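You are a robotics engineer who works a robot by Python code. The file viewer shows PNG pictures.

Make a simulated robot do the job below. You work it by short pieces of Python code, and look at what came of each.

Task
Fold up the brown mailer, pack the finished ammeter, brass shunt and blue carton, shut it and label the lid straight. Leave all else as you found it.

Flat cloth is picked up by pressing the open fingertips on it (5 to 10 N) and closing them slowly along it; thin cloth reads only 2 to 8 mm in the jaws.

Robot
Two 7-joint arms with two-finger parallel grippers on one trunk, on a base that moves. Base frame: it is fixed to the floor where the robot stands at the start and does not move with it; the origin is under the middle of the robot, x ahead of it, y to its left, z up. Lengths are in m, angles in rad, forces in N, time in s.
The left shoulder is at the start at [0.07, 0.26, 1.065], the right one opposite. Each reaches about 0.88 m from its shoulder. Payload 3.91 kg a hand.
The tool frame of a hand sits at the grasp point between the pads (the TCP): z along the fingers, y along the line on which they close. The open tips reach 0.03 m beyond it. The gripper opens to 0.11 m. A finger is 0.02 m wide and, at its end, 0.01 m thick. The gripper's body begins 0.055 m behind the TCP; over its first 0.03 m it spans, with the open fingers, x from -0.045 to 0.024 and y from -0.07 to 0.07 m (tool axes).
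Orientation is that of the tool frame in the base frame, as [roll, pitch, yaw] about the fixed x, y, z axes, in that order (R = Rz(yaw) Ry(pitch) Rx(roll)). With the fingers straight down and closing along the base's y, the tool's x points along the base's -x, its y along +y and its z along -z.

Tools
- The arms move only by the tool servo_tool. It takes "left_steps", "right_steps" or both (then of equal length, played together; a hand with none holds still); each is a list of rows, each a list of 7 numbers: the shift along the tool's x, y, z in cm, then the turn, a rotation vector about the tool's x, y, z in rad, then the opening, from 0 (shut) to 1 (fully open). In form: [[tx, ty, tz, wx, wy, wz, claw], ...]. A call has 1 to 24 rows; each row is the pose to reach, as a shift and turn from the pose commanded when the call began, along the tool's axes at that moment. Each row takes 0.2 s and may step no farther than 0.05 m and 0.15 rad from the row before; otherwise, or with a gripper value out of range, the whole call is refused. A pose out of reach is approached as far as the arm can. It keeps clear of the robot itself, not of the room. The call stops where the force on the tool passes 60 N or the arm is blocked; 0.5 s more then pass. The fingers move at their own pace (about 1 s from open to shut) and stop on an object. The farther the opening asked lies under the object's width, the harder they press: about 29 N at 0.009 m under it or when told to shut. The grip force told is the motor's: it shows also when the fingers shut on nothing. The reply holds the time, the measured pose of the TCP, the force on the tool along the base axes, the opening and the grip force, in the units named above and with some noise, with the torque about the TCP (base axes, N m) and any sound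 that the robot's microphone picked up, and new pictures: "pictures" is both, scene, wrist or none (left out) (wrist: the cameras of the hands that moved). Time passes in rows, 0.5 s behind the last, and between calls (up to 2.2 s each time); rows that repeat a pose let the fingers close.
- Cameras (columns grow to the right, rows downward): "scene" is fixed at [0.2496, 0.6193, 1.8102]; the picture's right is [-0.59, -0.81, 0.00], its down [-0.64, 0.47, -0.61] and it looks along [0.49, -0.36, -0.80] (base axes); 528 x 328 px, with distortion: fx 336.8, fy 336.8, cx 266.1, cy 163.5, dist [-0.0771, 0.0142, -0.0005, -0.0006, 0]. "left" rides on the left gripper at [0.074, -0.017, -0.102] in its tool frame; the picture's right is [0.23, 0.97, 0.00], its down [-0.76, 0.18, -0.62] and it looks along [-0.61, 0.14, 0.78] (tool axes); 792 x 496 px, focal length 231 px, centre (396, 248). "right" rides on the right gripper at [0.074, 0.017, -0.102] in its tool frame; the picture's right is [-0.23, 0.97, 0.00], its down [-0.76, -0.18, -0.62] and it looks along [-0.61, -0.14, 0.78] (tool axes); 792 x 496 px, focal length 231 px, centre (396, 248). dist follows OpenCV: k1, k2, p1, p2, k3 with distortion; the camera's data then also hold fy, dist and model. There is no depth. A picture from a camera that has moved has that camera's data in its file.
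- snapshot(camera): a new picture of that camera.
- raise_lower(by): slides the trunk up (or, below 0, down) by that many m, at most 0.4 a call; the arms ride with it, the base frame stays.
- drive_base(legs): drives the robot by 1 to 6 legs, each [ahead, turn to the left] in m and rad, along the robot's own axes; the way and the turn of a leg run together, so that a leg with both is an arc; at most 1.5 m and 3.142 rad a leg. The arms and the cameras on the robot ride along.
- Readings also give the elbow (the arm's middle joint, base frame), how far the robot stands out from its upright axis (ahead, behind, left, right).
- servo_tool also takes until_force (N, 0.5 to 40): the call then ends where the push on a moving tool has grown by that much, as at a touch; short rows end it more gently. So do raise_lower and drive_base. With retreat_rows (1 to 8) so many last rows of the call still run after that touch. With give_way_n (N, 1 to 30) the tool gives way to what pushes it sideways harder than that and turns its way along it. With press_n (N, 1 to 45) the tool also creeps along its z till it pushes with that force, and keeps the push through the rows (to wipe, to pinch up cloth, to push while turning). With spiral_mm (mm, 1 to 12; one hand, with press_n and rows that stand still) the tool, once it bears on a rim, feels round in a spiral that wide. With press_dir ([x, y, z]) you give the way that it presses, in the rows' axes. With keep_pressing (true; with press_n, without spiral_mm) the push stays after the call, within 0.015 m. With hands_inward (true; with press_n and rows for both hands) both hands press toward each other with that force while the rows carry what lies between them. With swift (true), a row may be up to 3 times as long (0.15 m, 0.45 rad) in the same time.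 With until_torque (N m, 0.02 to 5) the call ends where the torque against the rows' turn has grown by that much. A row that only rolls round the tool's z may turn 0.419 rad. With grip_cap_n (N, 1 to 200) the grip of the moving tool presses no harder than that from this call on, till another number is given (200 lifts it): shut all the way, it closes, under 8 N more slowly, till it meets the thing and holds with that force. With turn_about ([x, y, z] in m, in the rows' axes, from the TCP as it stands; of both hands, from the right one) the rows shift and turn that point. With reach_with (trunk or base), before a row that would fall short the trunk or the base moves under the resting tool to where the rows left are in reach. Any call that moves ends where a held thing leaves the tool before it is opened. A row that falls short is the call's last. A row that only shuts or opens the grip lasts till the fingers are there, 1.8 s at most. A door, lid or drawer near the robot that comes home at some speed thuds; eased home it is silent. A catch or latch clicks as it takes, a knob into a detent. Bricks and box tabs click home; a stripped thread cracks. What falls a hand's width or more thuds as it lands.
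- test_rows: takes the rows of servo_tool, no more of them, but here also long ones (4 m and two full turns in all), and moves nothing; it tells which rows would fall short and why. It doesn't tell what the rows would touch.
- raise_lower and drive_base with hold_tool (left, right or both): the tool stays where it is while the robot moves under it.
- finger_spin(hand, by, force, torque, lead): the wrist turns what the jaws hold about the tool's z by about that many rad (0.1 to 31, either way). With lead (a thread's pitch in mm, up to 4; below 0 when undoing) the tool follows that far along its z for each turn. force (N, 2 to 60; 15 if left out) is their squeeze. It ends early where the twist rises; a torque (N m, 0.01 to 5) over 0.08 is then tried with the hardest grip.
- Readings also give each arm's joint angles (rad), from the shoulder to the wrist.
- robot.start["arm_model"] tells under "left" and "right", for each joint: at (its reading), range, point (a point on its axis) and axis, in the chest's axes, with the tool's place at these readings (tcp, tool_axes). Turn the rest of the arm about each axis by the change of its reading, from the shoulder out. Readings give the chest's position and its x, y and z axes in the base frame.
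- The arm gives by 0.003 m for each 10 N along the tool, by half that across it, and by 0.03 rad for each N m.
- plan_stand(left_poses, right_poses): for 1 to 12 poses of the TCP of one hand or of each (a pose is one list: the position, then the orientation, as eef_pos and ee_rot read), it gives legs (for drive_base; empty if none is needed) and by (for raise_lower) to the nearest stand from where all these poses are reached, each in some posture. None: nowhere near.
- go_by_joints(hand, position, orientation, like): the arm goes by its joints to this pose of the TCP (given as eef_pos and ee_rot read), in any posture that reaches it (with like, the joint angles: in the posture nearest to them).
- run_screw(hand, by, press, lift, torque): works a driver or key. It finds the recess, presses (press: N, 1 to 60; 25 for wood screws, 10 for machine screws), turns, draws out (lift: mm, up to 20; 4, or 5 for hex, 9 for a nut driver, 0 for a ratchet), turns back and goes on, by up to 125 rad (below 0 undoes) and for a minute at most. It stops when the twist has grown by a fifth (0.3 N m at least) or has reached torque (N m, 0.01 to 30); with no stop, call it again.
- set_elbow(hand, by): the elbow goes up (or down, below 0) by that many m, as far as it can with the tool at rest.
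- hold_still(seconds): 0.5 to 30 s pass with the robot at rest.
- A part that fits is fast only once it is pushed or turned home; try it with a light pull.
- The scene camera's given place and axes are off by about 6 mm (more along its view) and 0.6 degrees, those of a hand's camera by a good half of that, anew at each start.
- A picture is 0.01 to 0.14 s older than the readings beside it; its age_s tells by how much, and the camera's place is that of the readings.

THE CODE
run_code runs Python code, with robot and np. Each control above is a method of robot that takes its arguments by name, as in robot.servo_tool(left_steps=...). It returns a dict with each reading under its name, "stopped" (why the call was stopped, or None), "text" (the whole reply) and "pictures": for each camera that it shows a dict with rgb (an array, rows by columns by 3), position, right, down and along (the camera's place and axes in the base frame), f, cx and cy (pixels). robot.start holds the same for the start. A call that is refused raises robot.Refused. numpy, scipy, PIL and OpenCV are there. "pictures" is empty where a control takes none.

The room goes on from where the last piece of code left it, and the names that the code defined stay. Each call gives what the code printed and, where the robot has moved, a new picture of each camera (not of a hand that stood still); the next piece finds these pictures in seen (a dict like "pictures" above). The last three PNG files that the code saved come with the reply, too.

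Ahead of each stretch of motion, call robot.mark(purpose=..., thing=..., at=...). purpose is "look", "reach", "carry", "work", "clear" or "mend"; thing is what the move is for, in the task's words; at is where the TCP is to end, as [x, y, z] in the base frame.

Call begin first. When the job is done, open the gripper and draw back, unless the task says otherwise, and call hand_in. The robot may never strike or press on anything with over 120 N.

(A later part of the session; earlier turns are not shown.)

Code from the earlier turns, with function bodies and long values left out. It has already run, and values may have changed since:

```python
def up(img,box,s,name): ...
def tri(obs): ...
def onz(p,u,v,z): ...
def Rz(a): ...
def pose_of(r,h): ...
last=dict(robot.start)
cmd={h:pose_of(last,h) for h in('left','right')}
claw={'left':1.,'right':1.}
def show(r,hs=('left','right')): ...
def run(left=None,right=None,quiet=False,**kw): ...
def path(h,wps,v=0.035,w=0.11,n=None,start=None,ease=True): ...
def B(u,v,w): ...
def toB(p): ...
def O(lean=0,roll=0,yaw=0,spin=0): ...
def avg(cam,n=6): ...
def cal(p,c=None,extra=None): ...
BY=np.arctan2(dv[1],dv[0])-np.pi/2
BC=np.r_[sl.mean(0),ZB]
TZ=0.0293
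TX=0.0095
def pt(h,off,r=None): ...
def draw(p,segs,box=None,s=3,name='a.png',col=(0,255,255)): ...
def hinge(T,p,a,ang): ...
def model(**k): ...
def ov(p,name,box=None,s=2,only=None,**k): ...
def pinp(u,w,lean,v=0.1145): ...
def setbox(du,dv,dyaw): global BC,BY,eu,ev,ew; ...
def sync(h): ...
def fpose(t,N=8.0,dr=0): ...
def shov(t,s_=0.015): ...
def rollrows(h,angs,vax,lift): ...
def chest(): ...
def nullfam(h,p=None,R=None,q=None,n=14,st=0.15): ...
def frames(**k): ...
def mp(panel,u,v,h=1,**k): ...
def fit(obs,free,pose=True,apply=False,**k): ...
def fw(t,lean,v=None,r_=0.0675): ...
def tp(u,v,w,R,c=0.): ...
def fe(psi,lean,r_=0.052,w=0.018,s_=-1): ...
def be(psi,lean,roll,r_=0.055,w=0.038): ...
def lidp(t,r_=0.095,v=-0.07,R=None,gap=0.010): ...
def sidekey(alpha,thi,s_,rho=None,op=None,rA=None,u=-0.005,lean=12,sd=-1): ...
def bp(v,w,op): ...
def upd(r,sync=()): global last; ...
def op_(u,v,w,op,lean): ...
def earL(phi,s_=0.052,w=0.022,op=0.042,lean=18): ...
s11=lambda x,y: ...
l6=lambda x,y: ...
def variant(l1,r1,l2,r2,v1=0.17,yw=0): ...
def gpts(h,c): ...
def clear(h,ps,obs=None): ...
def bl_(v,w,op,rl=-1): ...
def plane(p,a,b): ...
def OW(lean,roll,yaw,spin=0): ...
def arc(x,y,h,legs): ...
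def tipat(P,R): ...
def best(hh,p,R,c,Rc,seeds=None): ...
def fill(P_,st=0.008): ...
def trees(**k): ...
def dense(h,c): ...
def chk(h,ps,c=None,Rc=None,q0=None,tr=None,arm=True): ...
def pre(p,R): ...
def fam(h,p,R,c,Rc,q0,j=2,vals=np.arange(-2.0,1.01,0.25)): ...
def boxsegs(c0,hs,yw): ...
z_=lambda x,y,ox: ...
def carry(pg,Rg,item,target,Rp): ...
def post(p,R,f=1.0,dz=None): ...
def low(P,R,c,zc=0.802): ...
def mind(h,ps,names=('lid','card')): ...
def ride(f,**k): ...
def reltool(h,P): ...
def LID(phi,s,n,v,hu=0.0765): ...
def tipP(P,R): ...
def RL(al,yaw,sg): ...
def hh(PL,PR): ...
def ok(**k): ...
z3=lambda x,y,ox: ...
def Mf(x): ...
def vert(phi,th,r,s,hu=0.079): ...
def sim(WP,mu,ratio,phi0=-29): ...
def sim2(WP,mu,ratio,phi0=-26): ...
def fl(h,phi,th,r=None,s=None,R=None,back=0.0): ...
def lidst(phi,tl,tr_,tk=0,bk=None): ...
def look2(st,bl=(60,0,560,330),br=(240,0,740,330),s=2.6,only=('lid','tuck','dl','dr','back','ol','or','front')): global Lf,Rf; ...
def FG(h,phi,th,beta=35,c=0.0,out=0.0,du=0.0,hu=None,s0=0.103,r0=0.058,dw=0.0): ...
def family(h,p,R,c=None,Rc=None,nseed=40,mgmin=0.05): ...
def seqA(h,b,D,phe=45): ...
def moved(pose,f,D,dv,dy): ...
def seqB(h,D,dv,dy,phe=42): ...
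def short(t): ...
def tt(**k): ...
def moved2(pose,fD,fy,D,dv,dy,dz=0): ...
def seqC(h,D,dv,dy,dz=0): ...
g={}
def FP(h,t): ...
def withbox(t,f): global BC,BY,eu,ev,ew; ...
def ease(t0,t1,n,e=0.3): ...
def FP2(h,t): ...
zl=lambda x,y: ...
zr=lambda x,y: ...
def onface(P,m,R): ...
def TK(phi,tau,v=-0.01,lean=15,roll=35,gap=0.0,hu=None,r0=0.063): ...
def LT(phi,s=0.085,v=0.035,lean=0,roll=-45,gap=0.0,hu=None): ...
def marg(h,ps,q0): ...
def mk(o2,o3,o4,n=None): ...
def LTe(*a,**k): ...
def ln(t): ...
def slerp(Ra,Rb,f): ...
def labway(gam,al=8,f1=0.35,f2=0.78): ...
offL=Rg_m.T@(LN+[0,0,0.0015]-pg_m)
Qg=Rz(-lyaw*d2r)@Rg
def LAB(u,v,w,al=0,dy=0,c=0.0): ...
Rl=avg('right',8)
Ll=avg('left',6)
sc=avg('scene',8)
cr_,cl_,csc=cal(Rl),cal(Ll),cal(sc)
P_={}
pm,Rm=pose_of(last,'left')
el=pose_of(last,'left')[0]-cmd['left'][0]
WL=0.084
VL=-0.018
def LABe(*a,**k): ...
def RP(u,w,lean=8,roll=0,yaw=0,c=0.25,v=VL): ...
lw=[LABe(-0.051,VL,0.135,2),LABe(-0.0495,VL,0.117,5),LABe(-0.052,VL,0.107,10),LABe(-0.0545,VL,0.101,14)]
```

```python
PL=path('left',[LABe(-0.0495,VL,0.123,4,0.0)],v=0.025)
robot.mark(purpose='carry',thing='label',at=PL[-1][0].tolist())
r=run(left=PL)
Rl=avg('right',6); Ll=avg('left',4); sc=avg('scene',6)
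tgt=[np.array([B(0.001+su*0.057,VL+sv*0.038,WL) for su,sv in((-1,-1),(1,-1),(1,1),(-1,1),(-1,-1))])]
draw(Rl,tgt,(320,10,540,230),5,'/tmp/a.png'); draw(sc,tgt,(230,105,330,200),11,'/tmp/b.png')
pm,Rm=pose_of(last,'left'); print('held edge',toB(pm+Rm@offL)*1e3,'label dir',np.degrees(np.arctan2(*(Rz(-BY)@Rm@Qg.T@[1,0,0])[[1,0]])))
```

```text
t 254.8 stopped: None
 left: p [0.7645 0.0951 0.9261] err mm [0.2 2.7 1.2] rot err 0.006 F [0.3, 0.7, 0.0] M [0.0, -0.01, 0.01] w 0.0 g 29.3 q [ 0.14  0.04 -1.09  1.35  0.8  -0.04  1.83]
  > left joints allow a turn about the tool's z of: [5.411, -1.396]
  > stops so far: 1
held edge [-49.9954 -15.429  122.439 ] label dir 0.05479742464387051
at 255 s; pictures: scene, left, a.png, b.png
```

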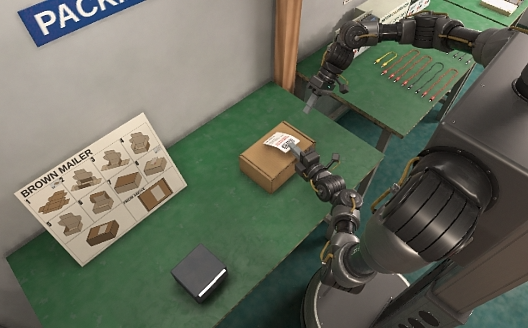

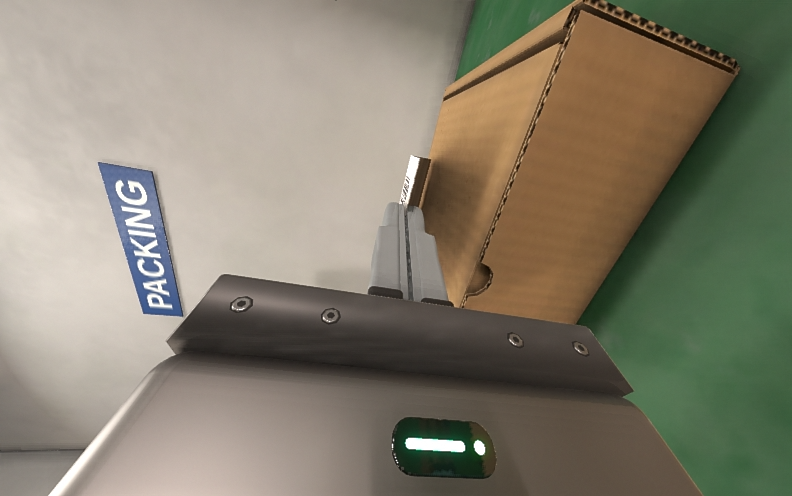

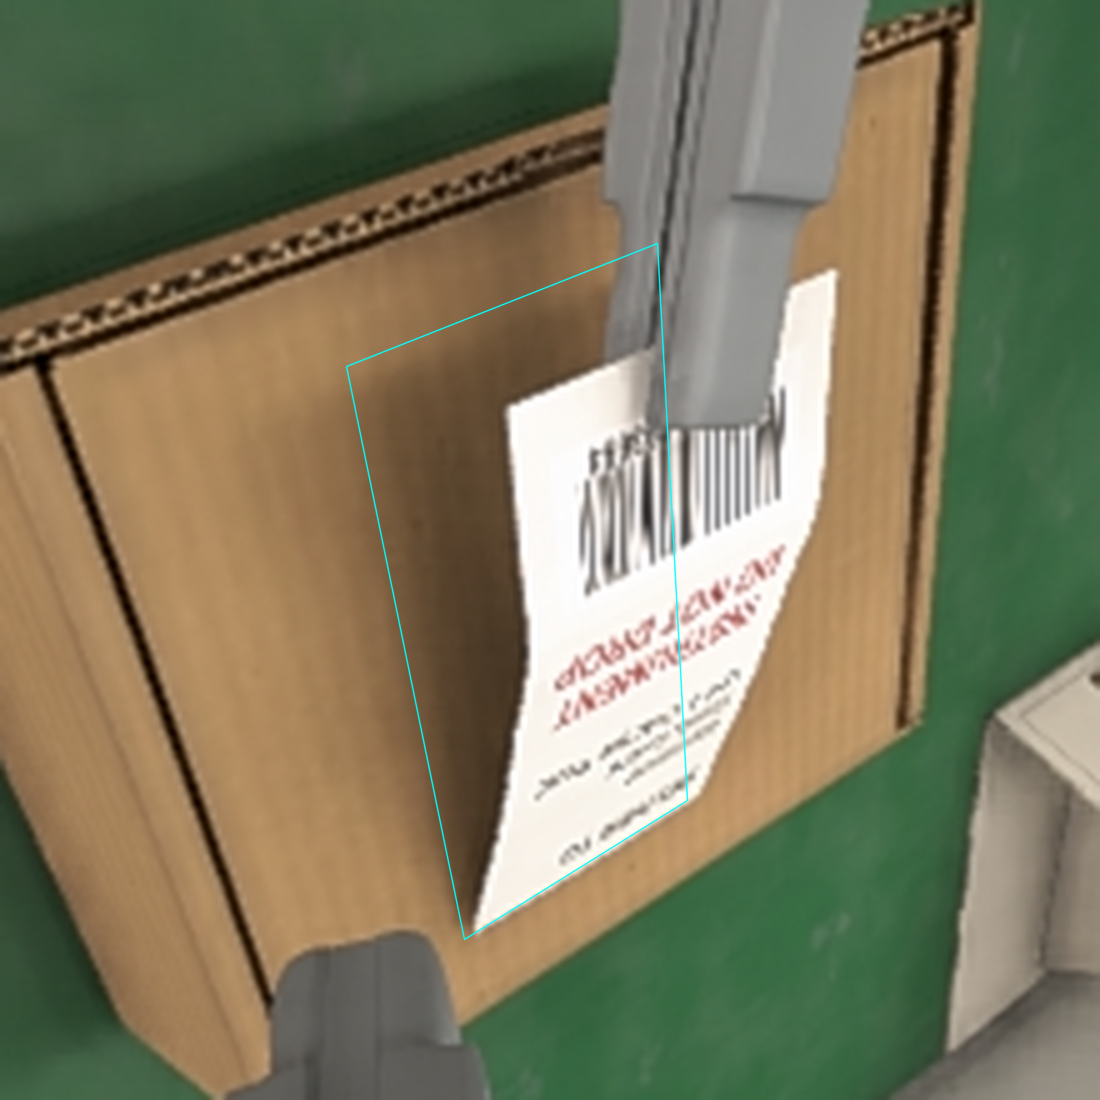

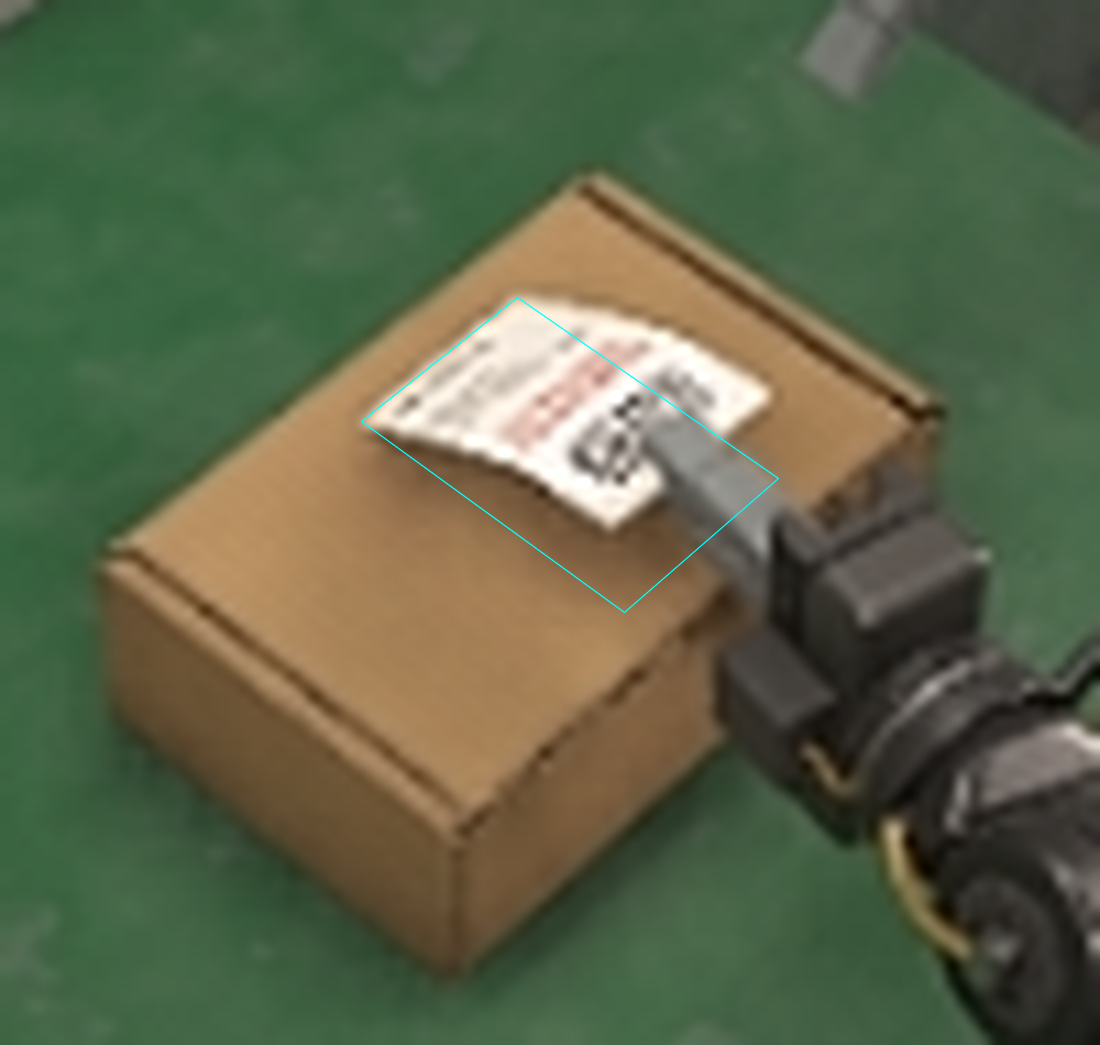

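```python
el=pose_of(last,'left')[0]-cmd['left'][0]; V2=-0.016
lw=[LABe(-0.0515,V2,0.115,7,0.3),LABe(-0.054,V2,0.107,11,0.3),LABe(-0.0555,V2,0.1015,14,0.3)]
rw=[RP(0.035,0.15,5,18,0,0.15,-0.07),RP(0.044,0.115,6,4,0,0.25,V2-0.004),RP(0.044,0.092,6,0,0,0.25,V2)]
PR=path('right',rw); PL=path('left',lw,n=6); print(len(PR),hh(PL+PL[-1:]*20,PR))
if ok(left=PL+PL[-1:]*(len(PR)-6),right=PR):
    robot.mark(purpose='carry',thing='label',at=PL[-1][0].tolist())
    r=run(left=PL,right=PR)
    Rl=avg('right',3); Ll=avg('left',3); sc=avg('scene',4)
    tgt=[np.array([B(0.001+su*0.057,V2+sv*0.038,WL) for su,sv in((-1,-1),(1,-1),(1,1),(-1,1),(-1,-1))])]
    draw(Rl,tgt,(240,0,560,280),4,'/tmp/a.png'); up(Ll['rgb'],(340,100,500,260),6,'/tmp/b.png')
    pm,Rm=pose_of(last,'left'); print('held edge',toB(pm+Rm@offL)*1e3,'label dir',np.degrees(np.arctan2(*(Rz(-BY)@Rm@Qg.T@[1,0,0])[[1,0]])))
```

```text
7 [0.101 0.093 0.086 0.081 0.074 0.058 0.041]
every row is in reach
t 256.7 stopped: None
 left: p [0.7586 0.0921 0.9085] err mm [-0.8  1.1  2. ] rot err 0.008 F [0.6, -0.7, -0.4] M [-0.01, -0.01, 0.05] w 0.0 g 29.3 q [ 0.12  0.04 -1.06  1.4   0.74 -0.22  1.83]
 right: p [0.8688 0.1064 0.927 ] err mm [-1.8  0.5  2.6] rot err 0.008 F [0.1, 0.9, 0.7] M [0.0, 0.03, 0.0] w 0.0281 g 0.0 q [ 1.24 -0.2  -1.73  0.52 -1.17 -0.15  2.29]
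  > left joints allow a turn about the tool's z of: [5.585, -1.396]
  > right joints allow a turn about the tool's z of: [2.443, -5.934]
  > stops so far: 1
held edge [-56.7172 -17.2482 102.2487] label dir 0.5539089971590789
at 257 s; pictures: scene, right, left, a.png, b.png
```

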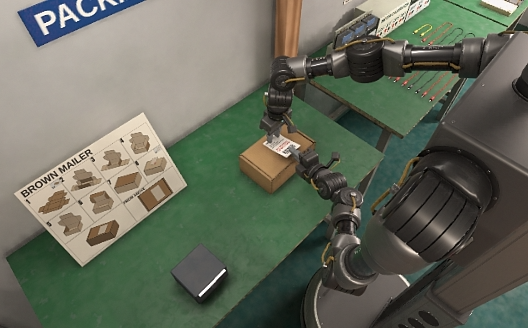

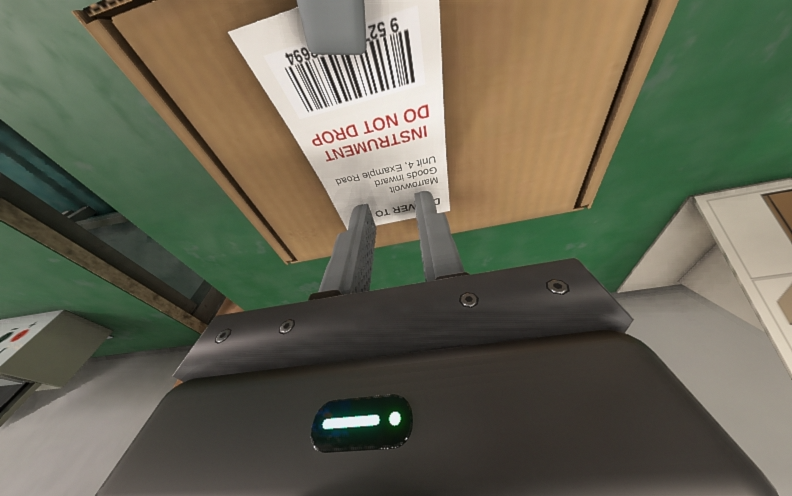

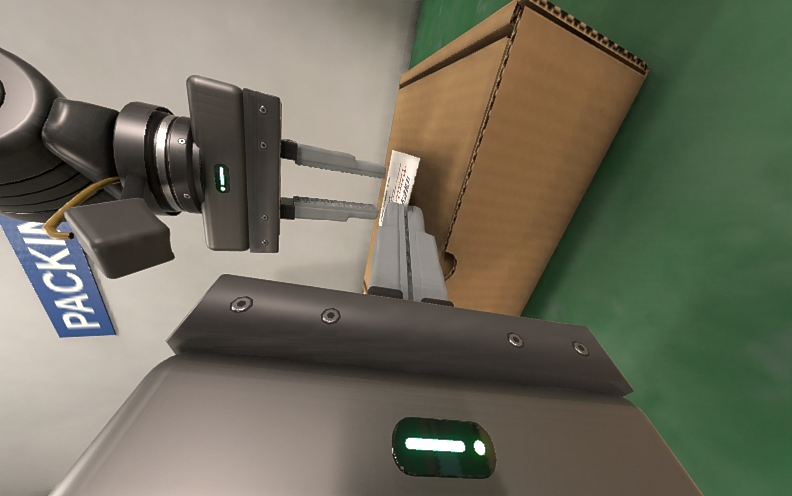

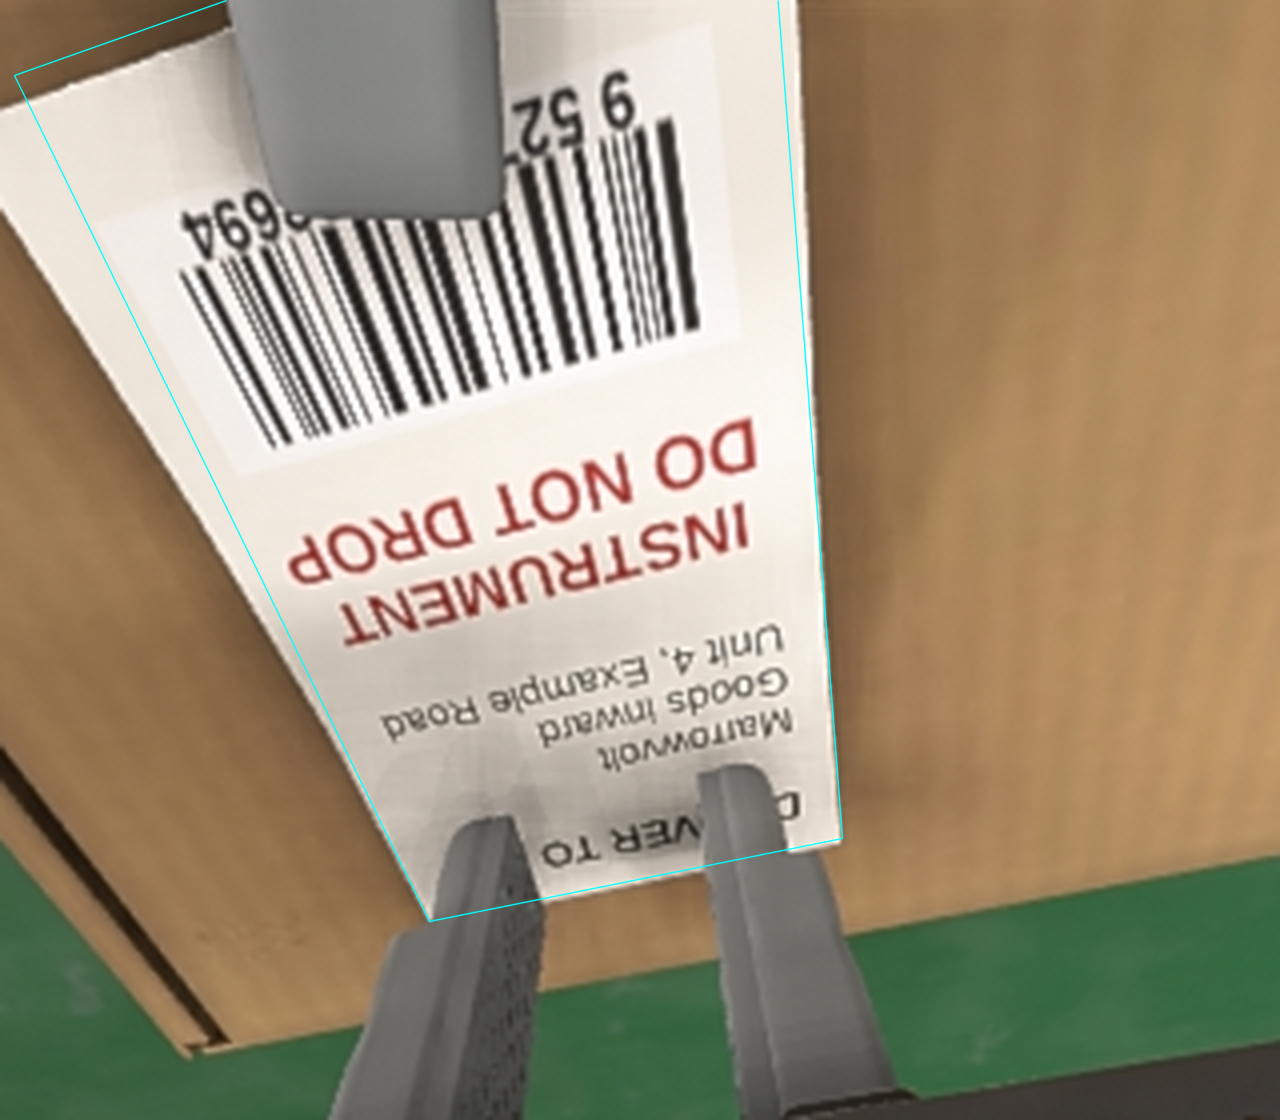

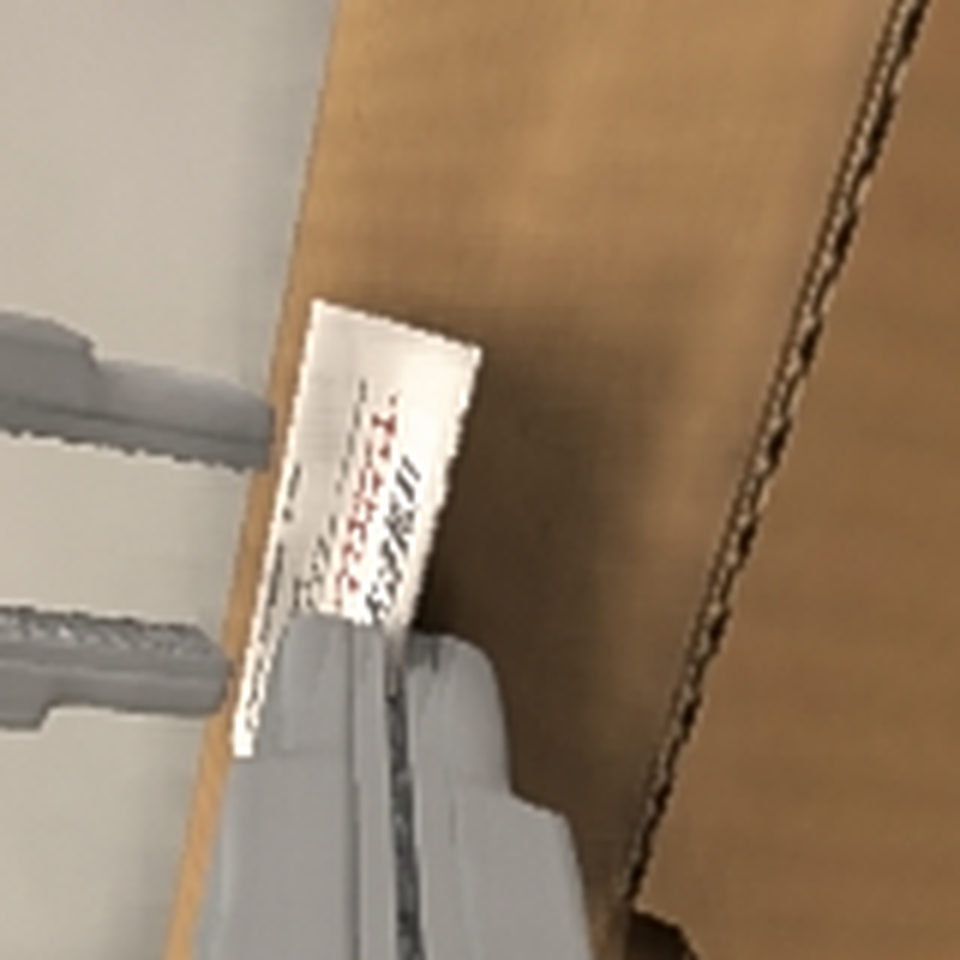

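```python
print(claw, toB(cmd['left'][0]), toB(cmd['right'][0]))
from PIL import Image
for c in ('scene','left','right'):
    p=robot.snapshot(camera=c)['pictures'][c]
    im=Image.fromarray(p['rgb'])
    if c=='scene': im=im.resize((1056,656),Image.LANCZOS)
    im.save(f'/tmp/n_{c}.png')
```

```text
{'left': 0.0, 'right': 0.25} [-0.0711 -0.0117  0.1043] [ 0.0409 -0.016   0.1221]
at 257 s; pictures: n_scene.png, n_left.png, n_right.png
```

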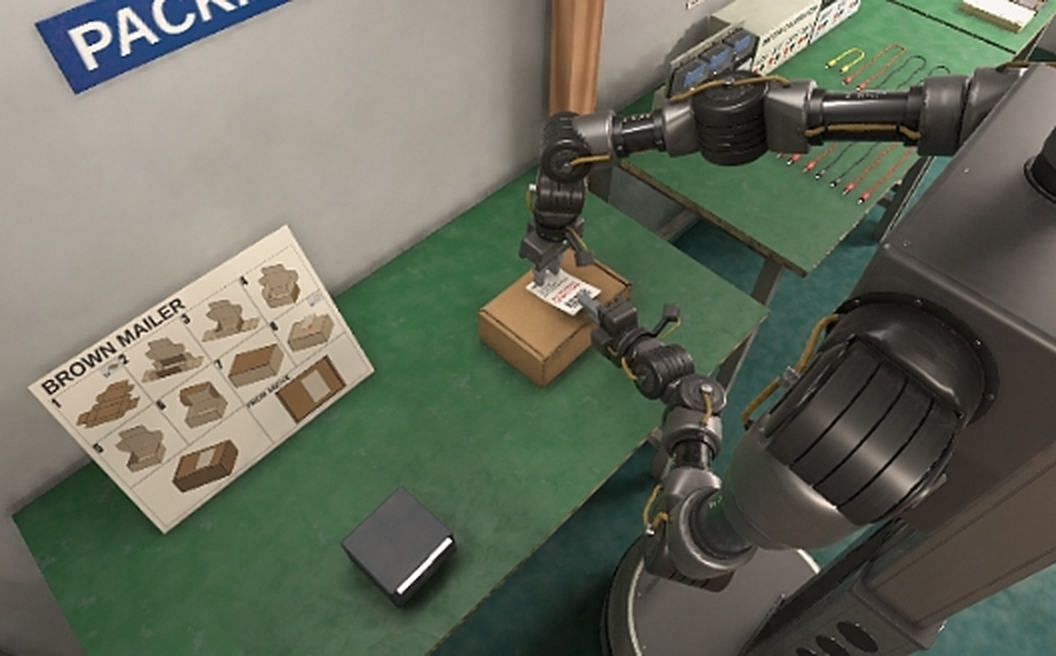

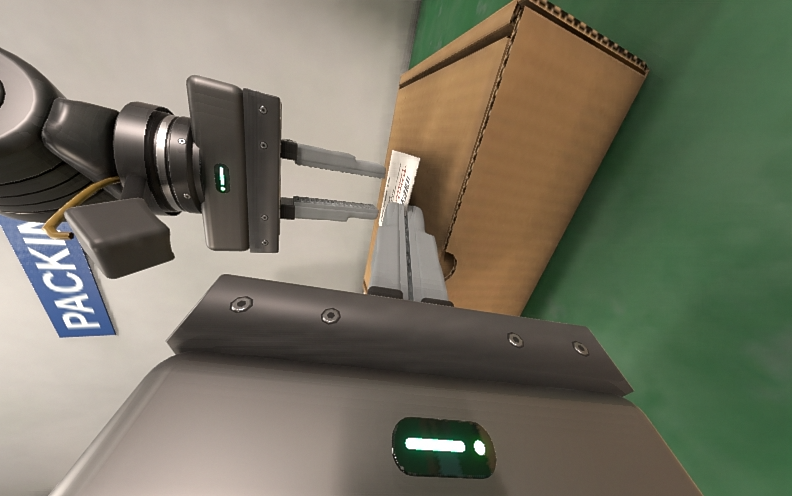

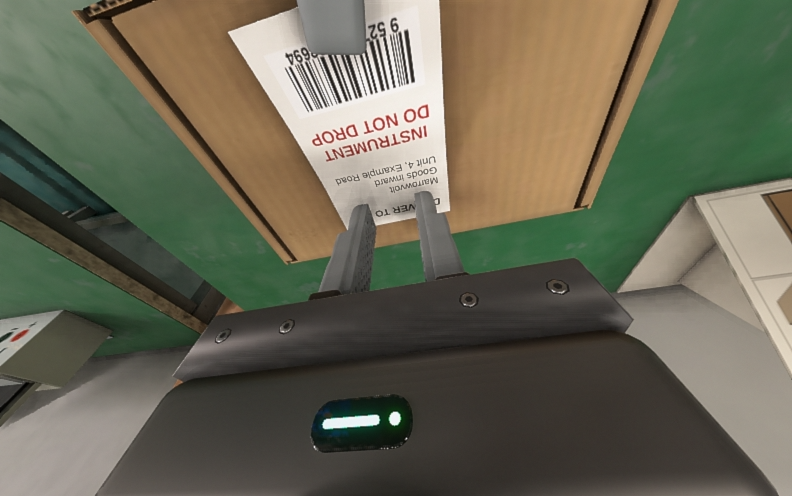

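```python
P=RP(0.044,WL-0.002,6,0,0,0.25,V2)
robot.mark(purpose='work',thing='label',at=[float(x) for x in P[0]])
rows=path('right',[P],n=3)
r=run(right=rows+[P]*3,press_n=7,press_dir=(P[1].T@np.array([0,0,-1.])).tolist(),keep_pressing=True)
show(r)
print(toB(pose_of(r,'right')[0]),toB(P[0]))
```

```text
t 258.3 stopped: None
 right: p [0.869  0.105  0.9163] err mm [ 0.2 -0.6  2.2] rot err 0.000 F [0.4, -1.5, 6.7] M [-0.05, 0.04, 0.03] w 0.028 g 0.0 q [ 1.22 -0.23 -1.75  0.44 -1.14 -0.13  2.24]
  > right joints allow a turn about the tool's z of: [2.443, -5.934]
  > stops so far: 1
t 258.3 stopped: None
 left: p [0.7588 0.0922 0.9086] err mm [-0.6  1.2  2.1] rot err 0.006 F [1.0, 0.4, -1.0] M [-0.03, 0.03, -0.03] w 0.0 g 29.2 q [ 0.12  0.04 -1.06  1.4   0.74 -0.22  1.83]
 right: p [0.869  0.105  0.9163] err mm [ 0.2 -0.6  2.2] rot err 0.000 F [0.4, -1.5, 6.7] M [-0.05, 0.04, 0.03] w 0.028 g 0.0 q [ 1.22 -0.23 -1.75  0.44 -1.14 -0.13  2.24]
  > right joints allow a turn about the tool's z of: [2.443, -5.934]
  > stops so far: 1
[ 0.0392 -0.0166  0.114 ] [ 0.0409 -0.016   0.1121]
at 258 s; pictures: scene, right
```

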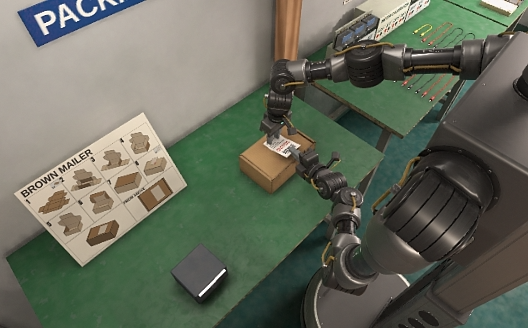

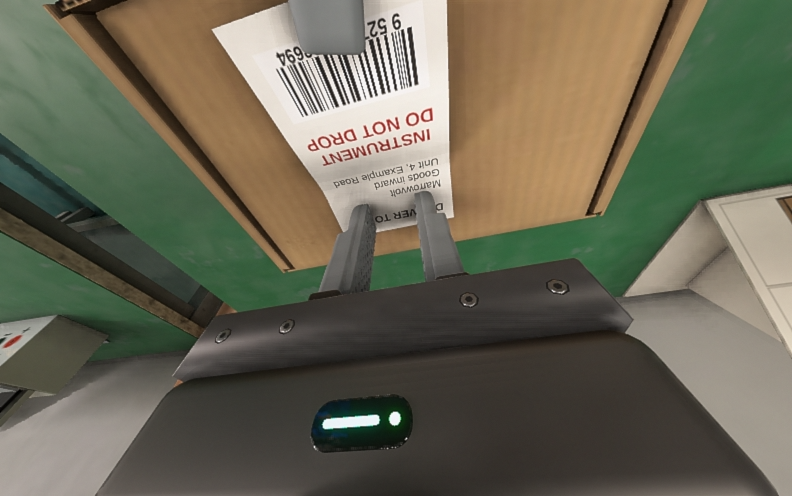

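```python
c1=0.06
a=LABe(-0.0555,V2,0.1030,14,0.3,c1)
b=LABe(-0.080,V2,0.1060,14,0.3,c1)
c=LABe(-0.135,V2+0.005,0.125,14,0.3,0.3)
rows=[a,a]+path('left',[b,c],v=0.02,start=a)
print(len(rows), ok(left=rows))
robot.mark(purpose='clear',thing='label',at=[float(x) for x in c[0]])
r=run(left=rows); show(r,('right',))
p=avg('right',3); up(p['rgb'],(150,0,600,300),2.2,'/tmp/r.png')
p=avg('left',3); up(p['rgb'],(250,60,600,340),3,'/tmp/l.png')
```

```text
every row is in reach
7 True
t 260.2 stopped: None
 left: p [0.6803 0.0833 0.9303] err mm [0.1 1.  0.3] rot err 0.008 F [0.4, 0.0, -0.5] M [0.0, -0.02, -0.02] w 0.0326 g 0.1 q [-0.02  0.1  -1.14  1.65  0.88 -0.24  1.66]
  > left joints allow a turn about the tool's z of: [4.887, -1.571]
  > stops so far: 1
t 260.2 stopped: None
 right: p [0.8689 0.105  0.9163] err mm [ 0.1 -0.6  2.2] rot err 0.000 F [-1.2, -2.0, 7.0] M [-0.04, 0.06, 0.02] w 0.028 g 0.1 q [ 1.22 -0.23 -1.74  0.45 -1.14 -0.13  2.25]
  > left joints allow a turn about the tool's z of: [4.887, -1.571]
  > stops so far: 1
at 260 s; pictures: scene, left, r.png, l.png
```

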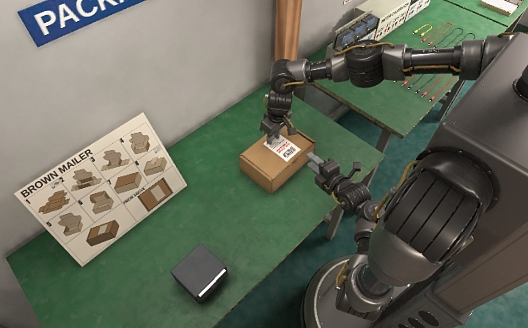

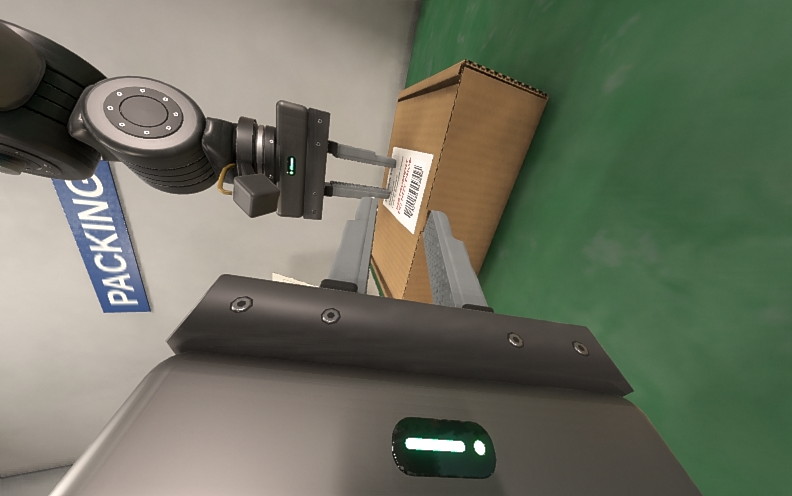

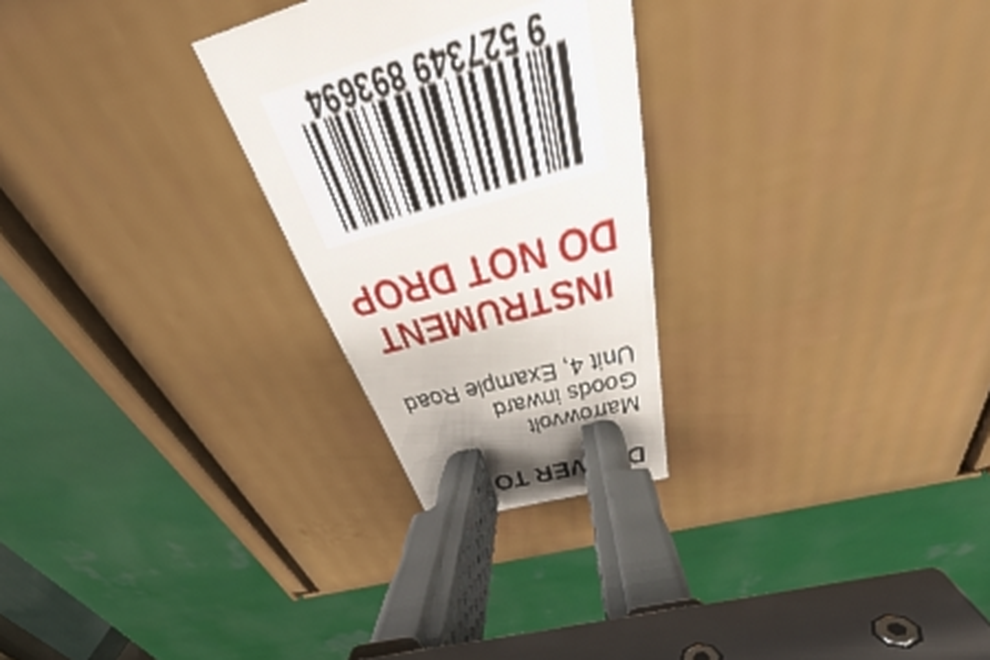

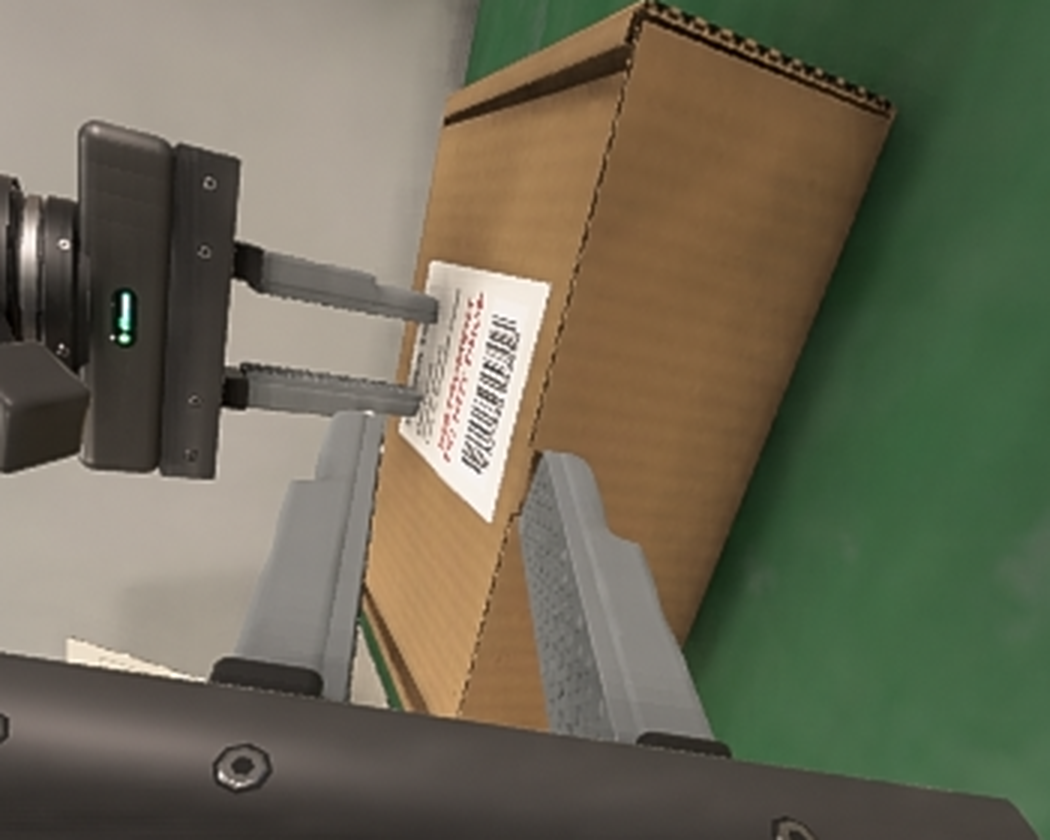

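```python
sync('right')
def pat(u,wl,lean=6,N=7):
    p0,R0=cmd['right']
    H=RP(u,wl+0.003,lean,0,0,0.25,V2); P=RP(u,wl-0.002,lean,0,0,0.25,V2)
    top=max(p0[2],H[0][2])+0.010
    m1=(np.r_[(0.85*p0+0.15*H[0])[:2],top],R0,0.25); m2=(np.r_[(0.1*p0+0.9*H[0])[:2],top-0.002],H[1],0.25)
    rows=path('right',[m1,m2,H],v=0.016)
    assert ok(right=rows)
    robot.mark(purpose='work',thing='label',at=[float(x) for x in P[0]])
    r=run(right=rows,quiet=True)
    if r['stopped']: return r
    r=run(right=[P]*4,press_n=N,press_dir=(P[1].T@np.array([0,0,-1.])).tolist())
    print(toB(pose_of(r,'right')[0]),toB(P[0])); sync('right')
    return r
r=pat(0.003,WL-0.003,4)
p=avg('left',3); up(p['rgb'],(300,40,600,300),3,'/tmp/l.png')
```

```text
every row is in reach
t 262.5 stopped: None
 right: p [0.83   0.1001 0.9153] err mm [1.  0.2 2.3] rot err 0.000 F [2.4, 0.6, 7.1] M [0.06, 0.03, -0.02] w 0.0275 g 0.0 q [ 1.2  -0.11 -1.66  0.77 -1.23 -0.28  2.42]
  > right joints allow a turn about the tool's z of: [2.269, -5.934]
  > stops so far: 1
[-0.     -0.0148  0.113 ] [ 0.001  -0.016   0.1089]
at 263 s; pictures: scene, right, l.png
```

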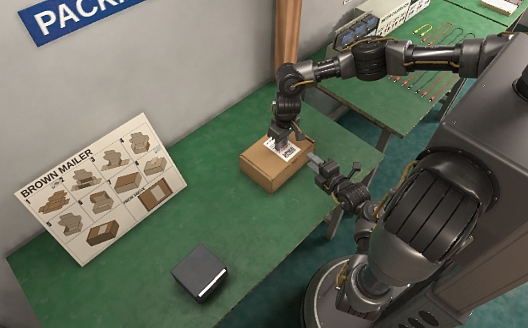

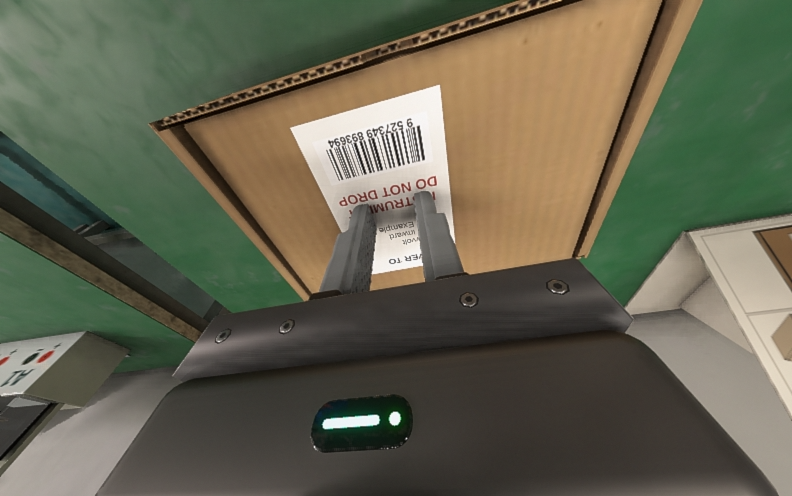

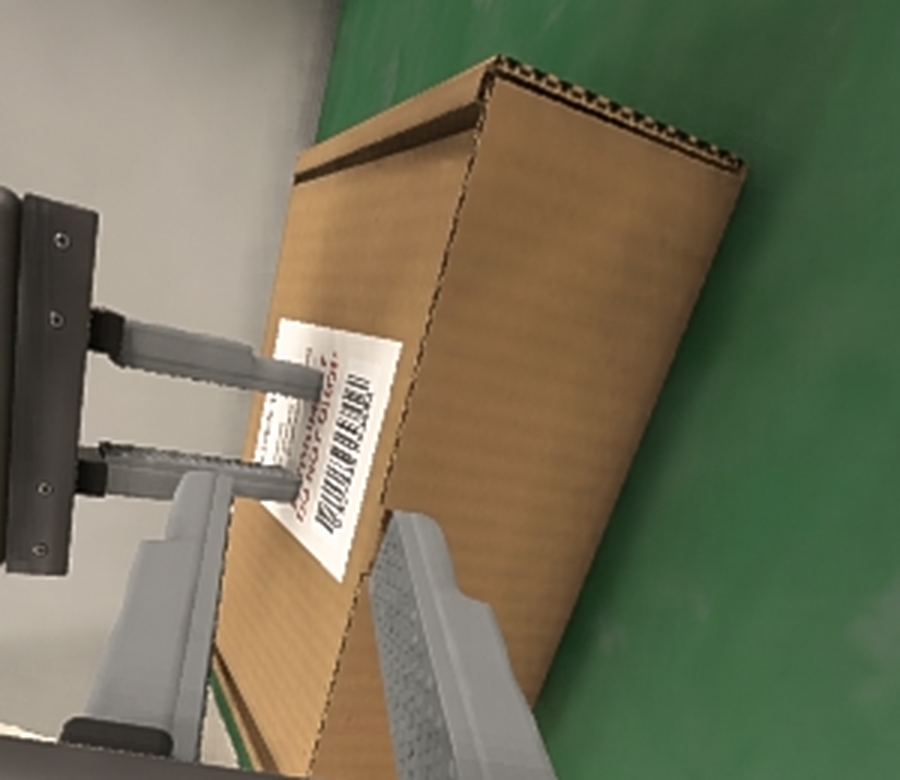

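```python
PL=(cmd['left'][0],cmd['left'][1],claw['left'])
g=hh(PL,RP(-0.037,WL-0.005,4,0,0,0.25,V2)); print(g)
gv=g[0] if isinstance(g,(tuple,list)) else g
if gv>0.012:
    r=pat(-0.036,WL-0.002,4)
    p=avg('left',3); up(p['rgb'],(300,40,600,300),3,'/tmp/l.png')
```

```text
Traceback (most recent call last):
  File "code164", line 2, in <module>
    g=hh(PL,RP(-0.037,WL-0.005,4,0,0,0.25,V2)); print(g)
  File "code116", line 13, in hh
    def hh(PL,PR): return np.round([cKDTree(dense('left',a[2])@a[1].T+a[0]).query(dense('right',b[2])@b[1].T+b[0])[0].min() for a,b in zip(PL,PR)],3)
                                            ~~~~~~~~~~~~~~~~~~^~~~~~~
ValueError: matmul: Input operand 1 does not have enough dimensions (has 0, gufunc core with signature (n?,k),(k,m?)->(n?,m?) requires 1)
at 263 s; pictures: none, as the robot has not moved
```

```python
g=hh([PL],[RP(-0.037,WL-0.005,4,0,0,0.25,V2)]); print(g)
if g[0]>0.012:
    r=pat(-0.036,WL-0.002,4)
    p=avg('left',3); up(p['rgb'],(300,40,600,300),3,'/tmp/l.png')
```

```text
[0.031]
every row is in reach
t 264.7 stopped: None
 right: p [0.7948 0.0904 0.9126] err mm [-0.1 -0.2  2.4] rot err 0.000 F [-0.4, -0.5, 7.5] M [0.05, 0.07, 0.02] w 0.0277 g 0.1 q [ 1.16 -0.03 -1.61  1.02 -1.29 -0.39  2.57]
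  > right joints allow a turn about the tool's z of: [0.698, -6.109]
  > stops so far: 1
[-0.0364 -0.0183  0.1103] [-0.038  -0.016   0.1099]
at 265 s; pictures: scene, right, l.png
```

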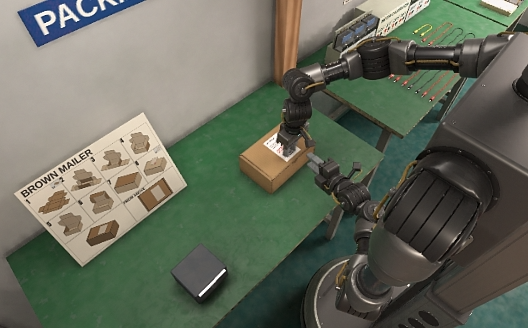

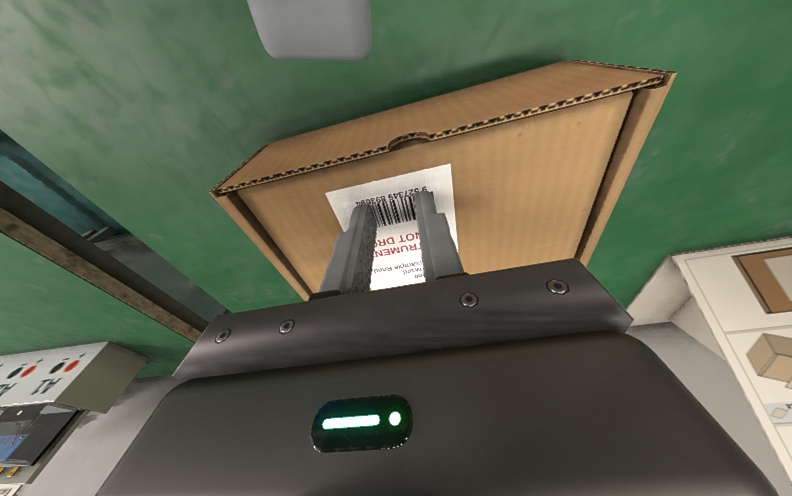

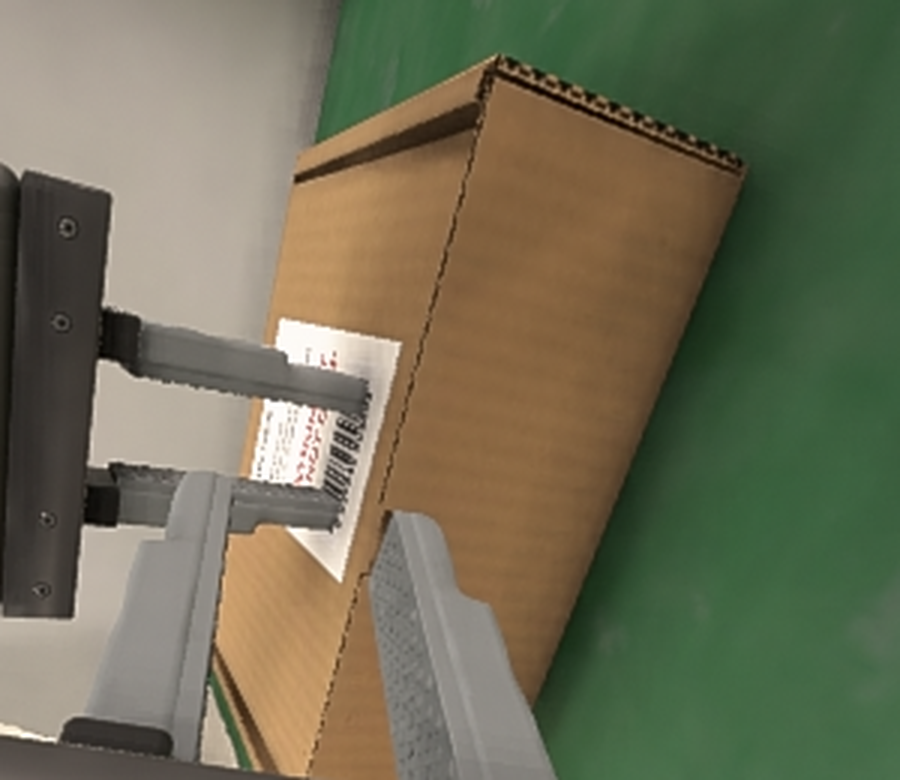

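```python
p0,R0=cmd['right']
RE=RP(-0.005,WL+0.13,4,0,0,1.0,V2-0.02)
rw=[(p0+[0,0,0.025],R0,0.25),RE]
LE=LAB(-0.17,0.10,0.17,14,0,1.0)
Rr=path('right',rw,v=0.03); Ll=path('left',[LE],n=len(Rr))
n=max(len(Rr),len(Ll)); Rr+= [Rr[-1]]*(n-len(Rr)); Ll+=[Ll[-1]]*(n-len(Ll))
g=hh(Ll,Rr); print(n,g)
if ok(left=Ll,right=Rr) and g.min()>0.02:
    robot.mark(purpose='clear',thing='labelled mailer',at=[float(x) for x in RE[0]])
    r=run(left=Ll,right=Rr)
    pr=avg('right',6); up(pr['rgb'],(230,20,600,280),3,'/tmp/r.png')
    ps=avg('scene',8); up(ps['rgb'],(210,100,350,210),7,'/tmp/s.png')
```

```text
6 [0.038 0.048 0.066 0.093 0.114 0.132]
every row is in reach
t 267.0 stopped: None
 left: p [0.628  0.1896 0.9778] err mm [1.  1.1 1.6] rot err 0.008 F [-1.4, 0.1, 0.6] M [-0.01, 0.0, -0.03] w 0.1103 g 0.1 q [-0.12  0.4  -1.11  2.05  0.89 -0.33  1.63]
 right: p [0.8259 0.0794 1.0454] err mm [-0.8  1.4 -0.8] rot err 0.010 F [0.0, 0.0, -0.2] M [-0.01, 0.0, 0.02] w 0.1095 g 0.0 q [ 1.5   0.04 -1.76  1.26 -1.33 -0.07  2.8 ]
  > left joints allow a turn about the tool's z of: [4.712, -1.396]
  > right joints allow a turn about the tool's z of: [0.175, -6.109]
  > stops so far: 1
at 267 s; pictures: scene, right, left, r.png, s.png
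```

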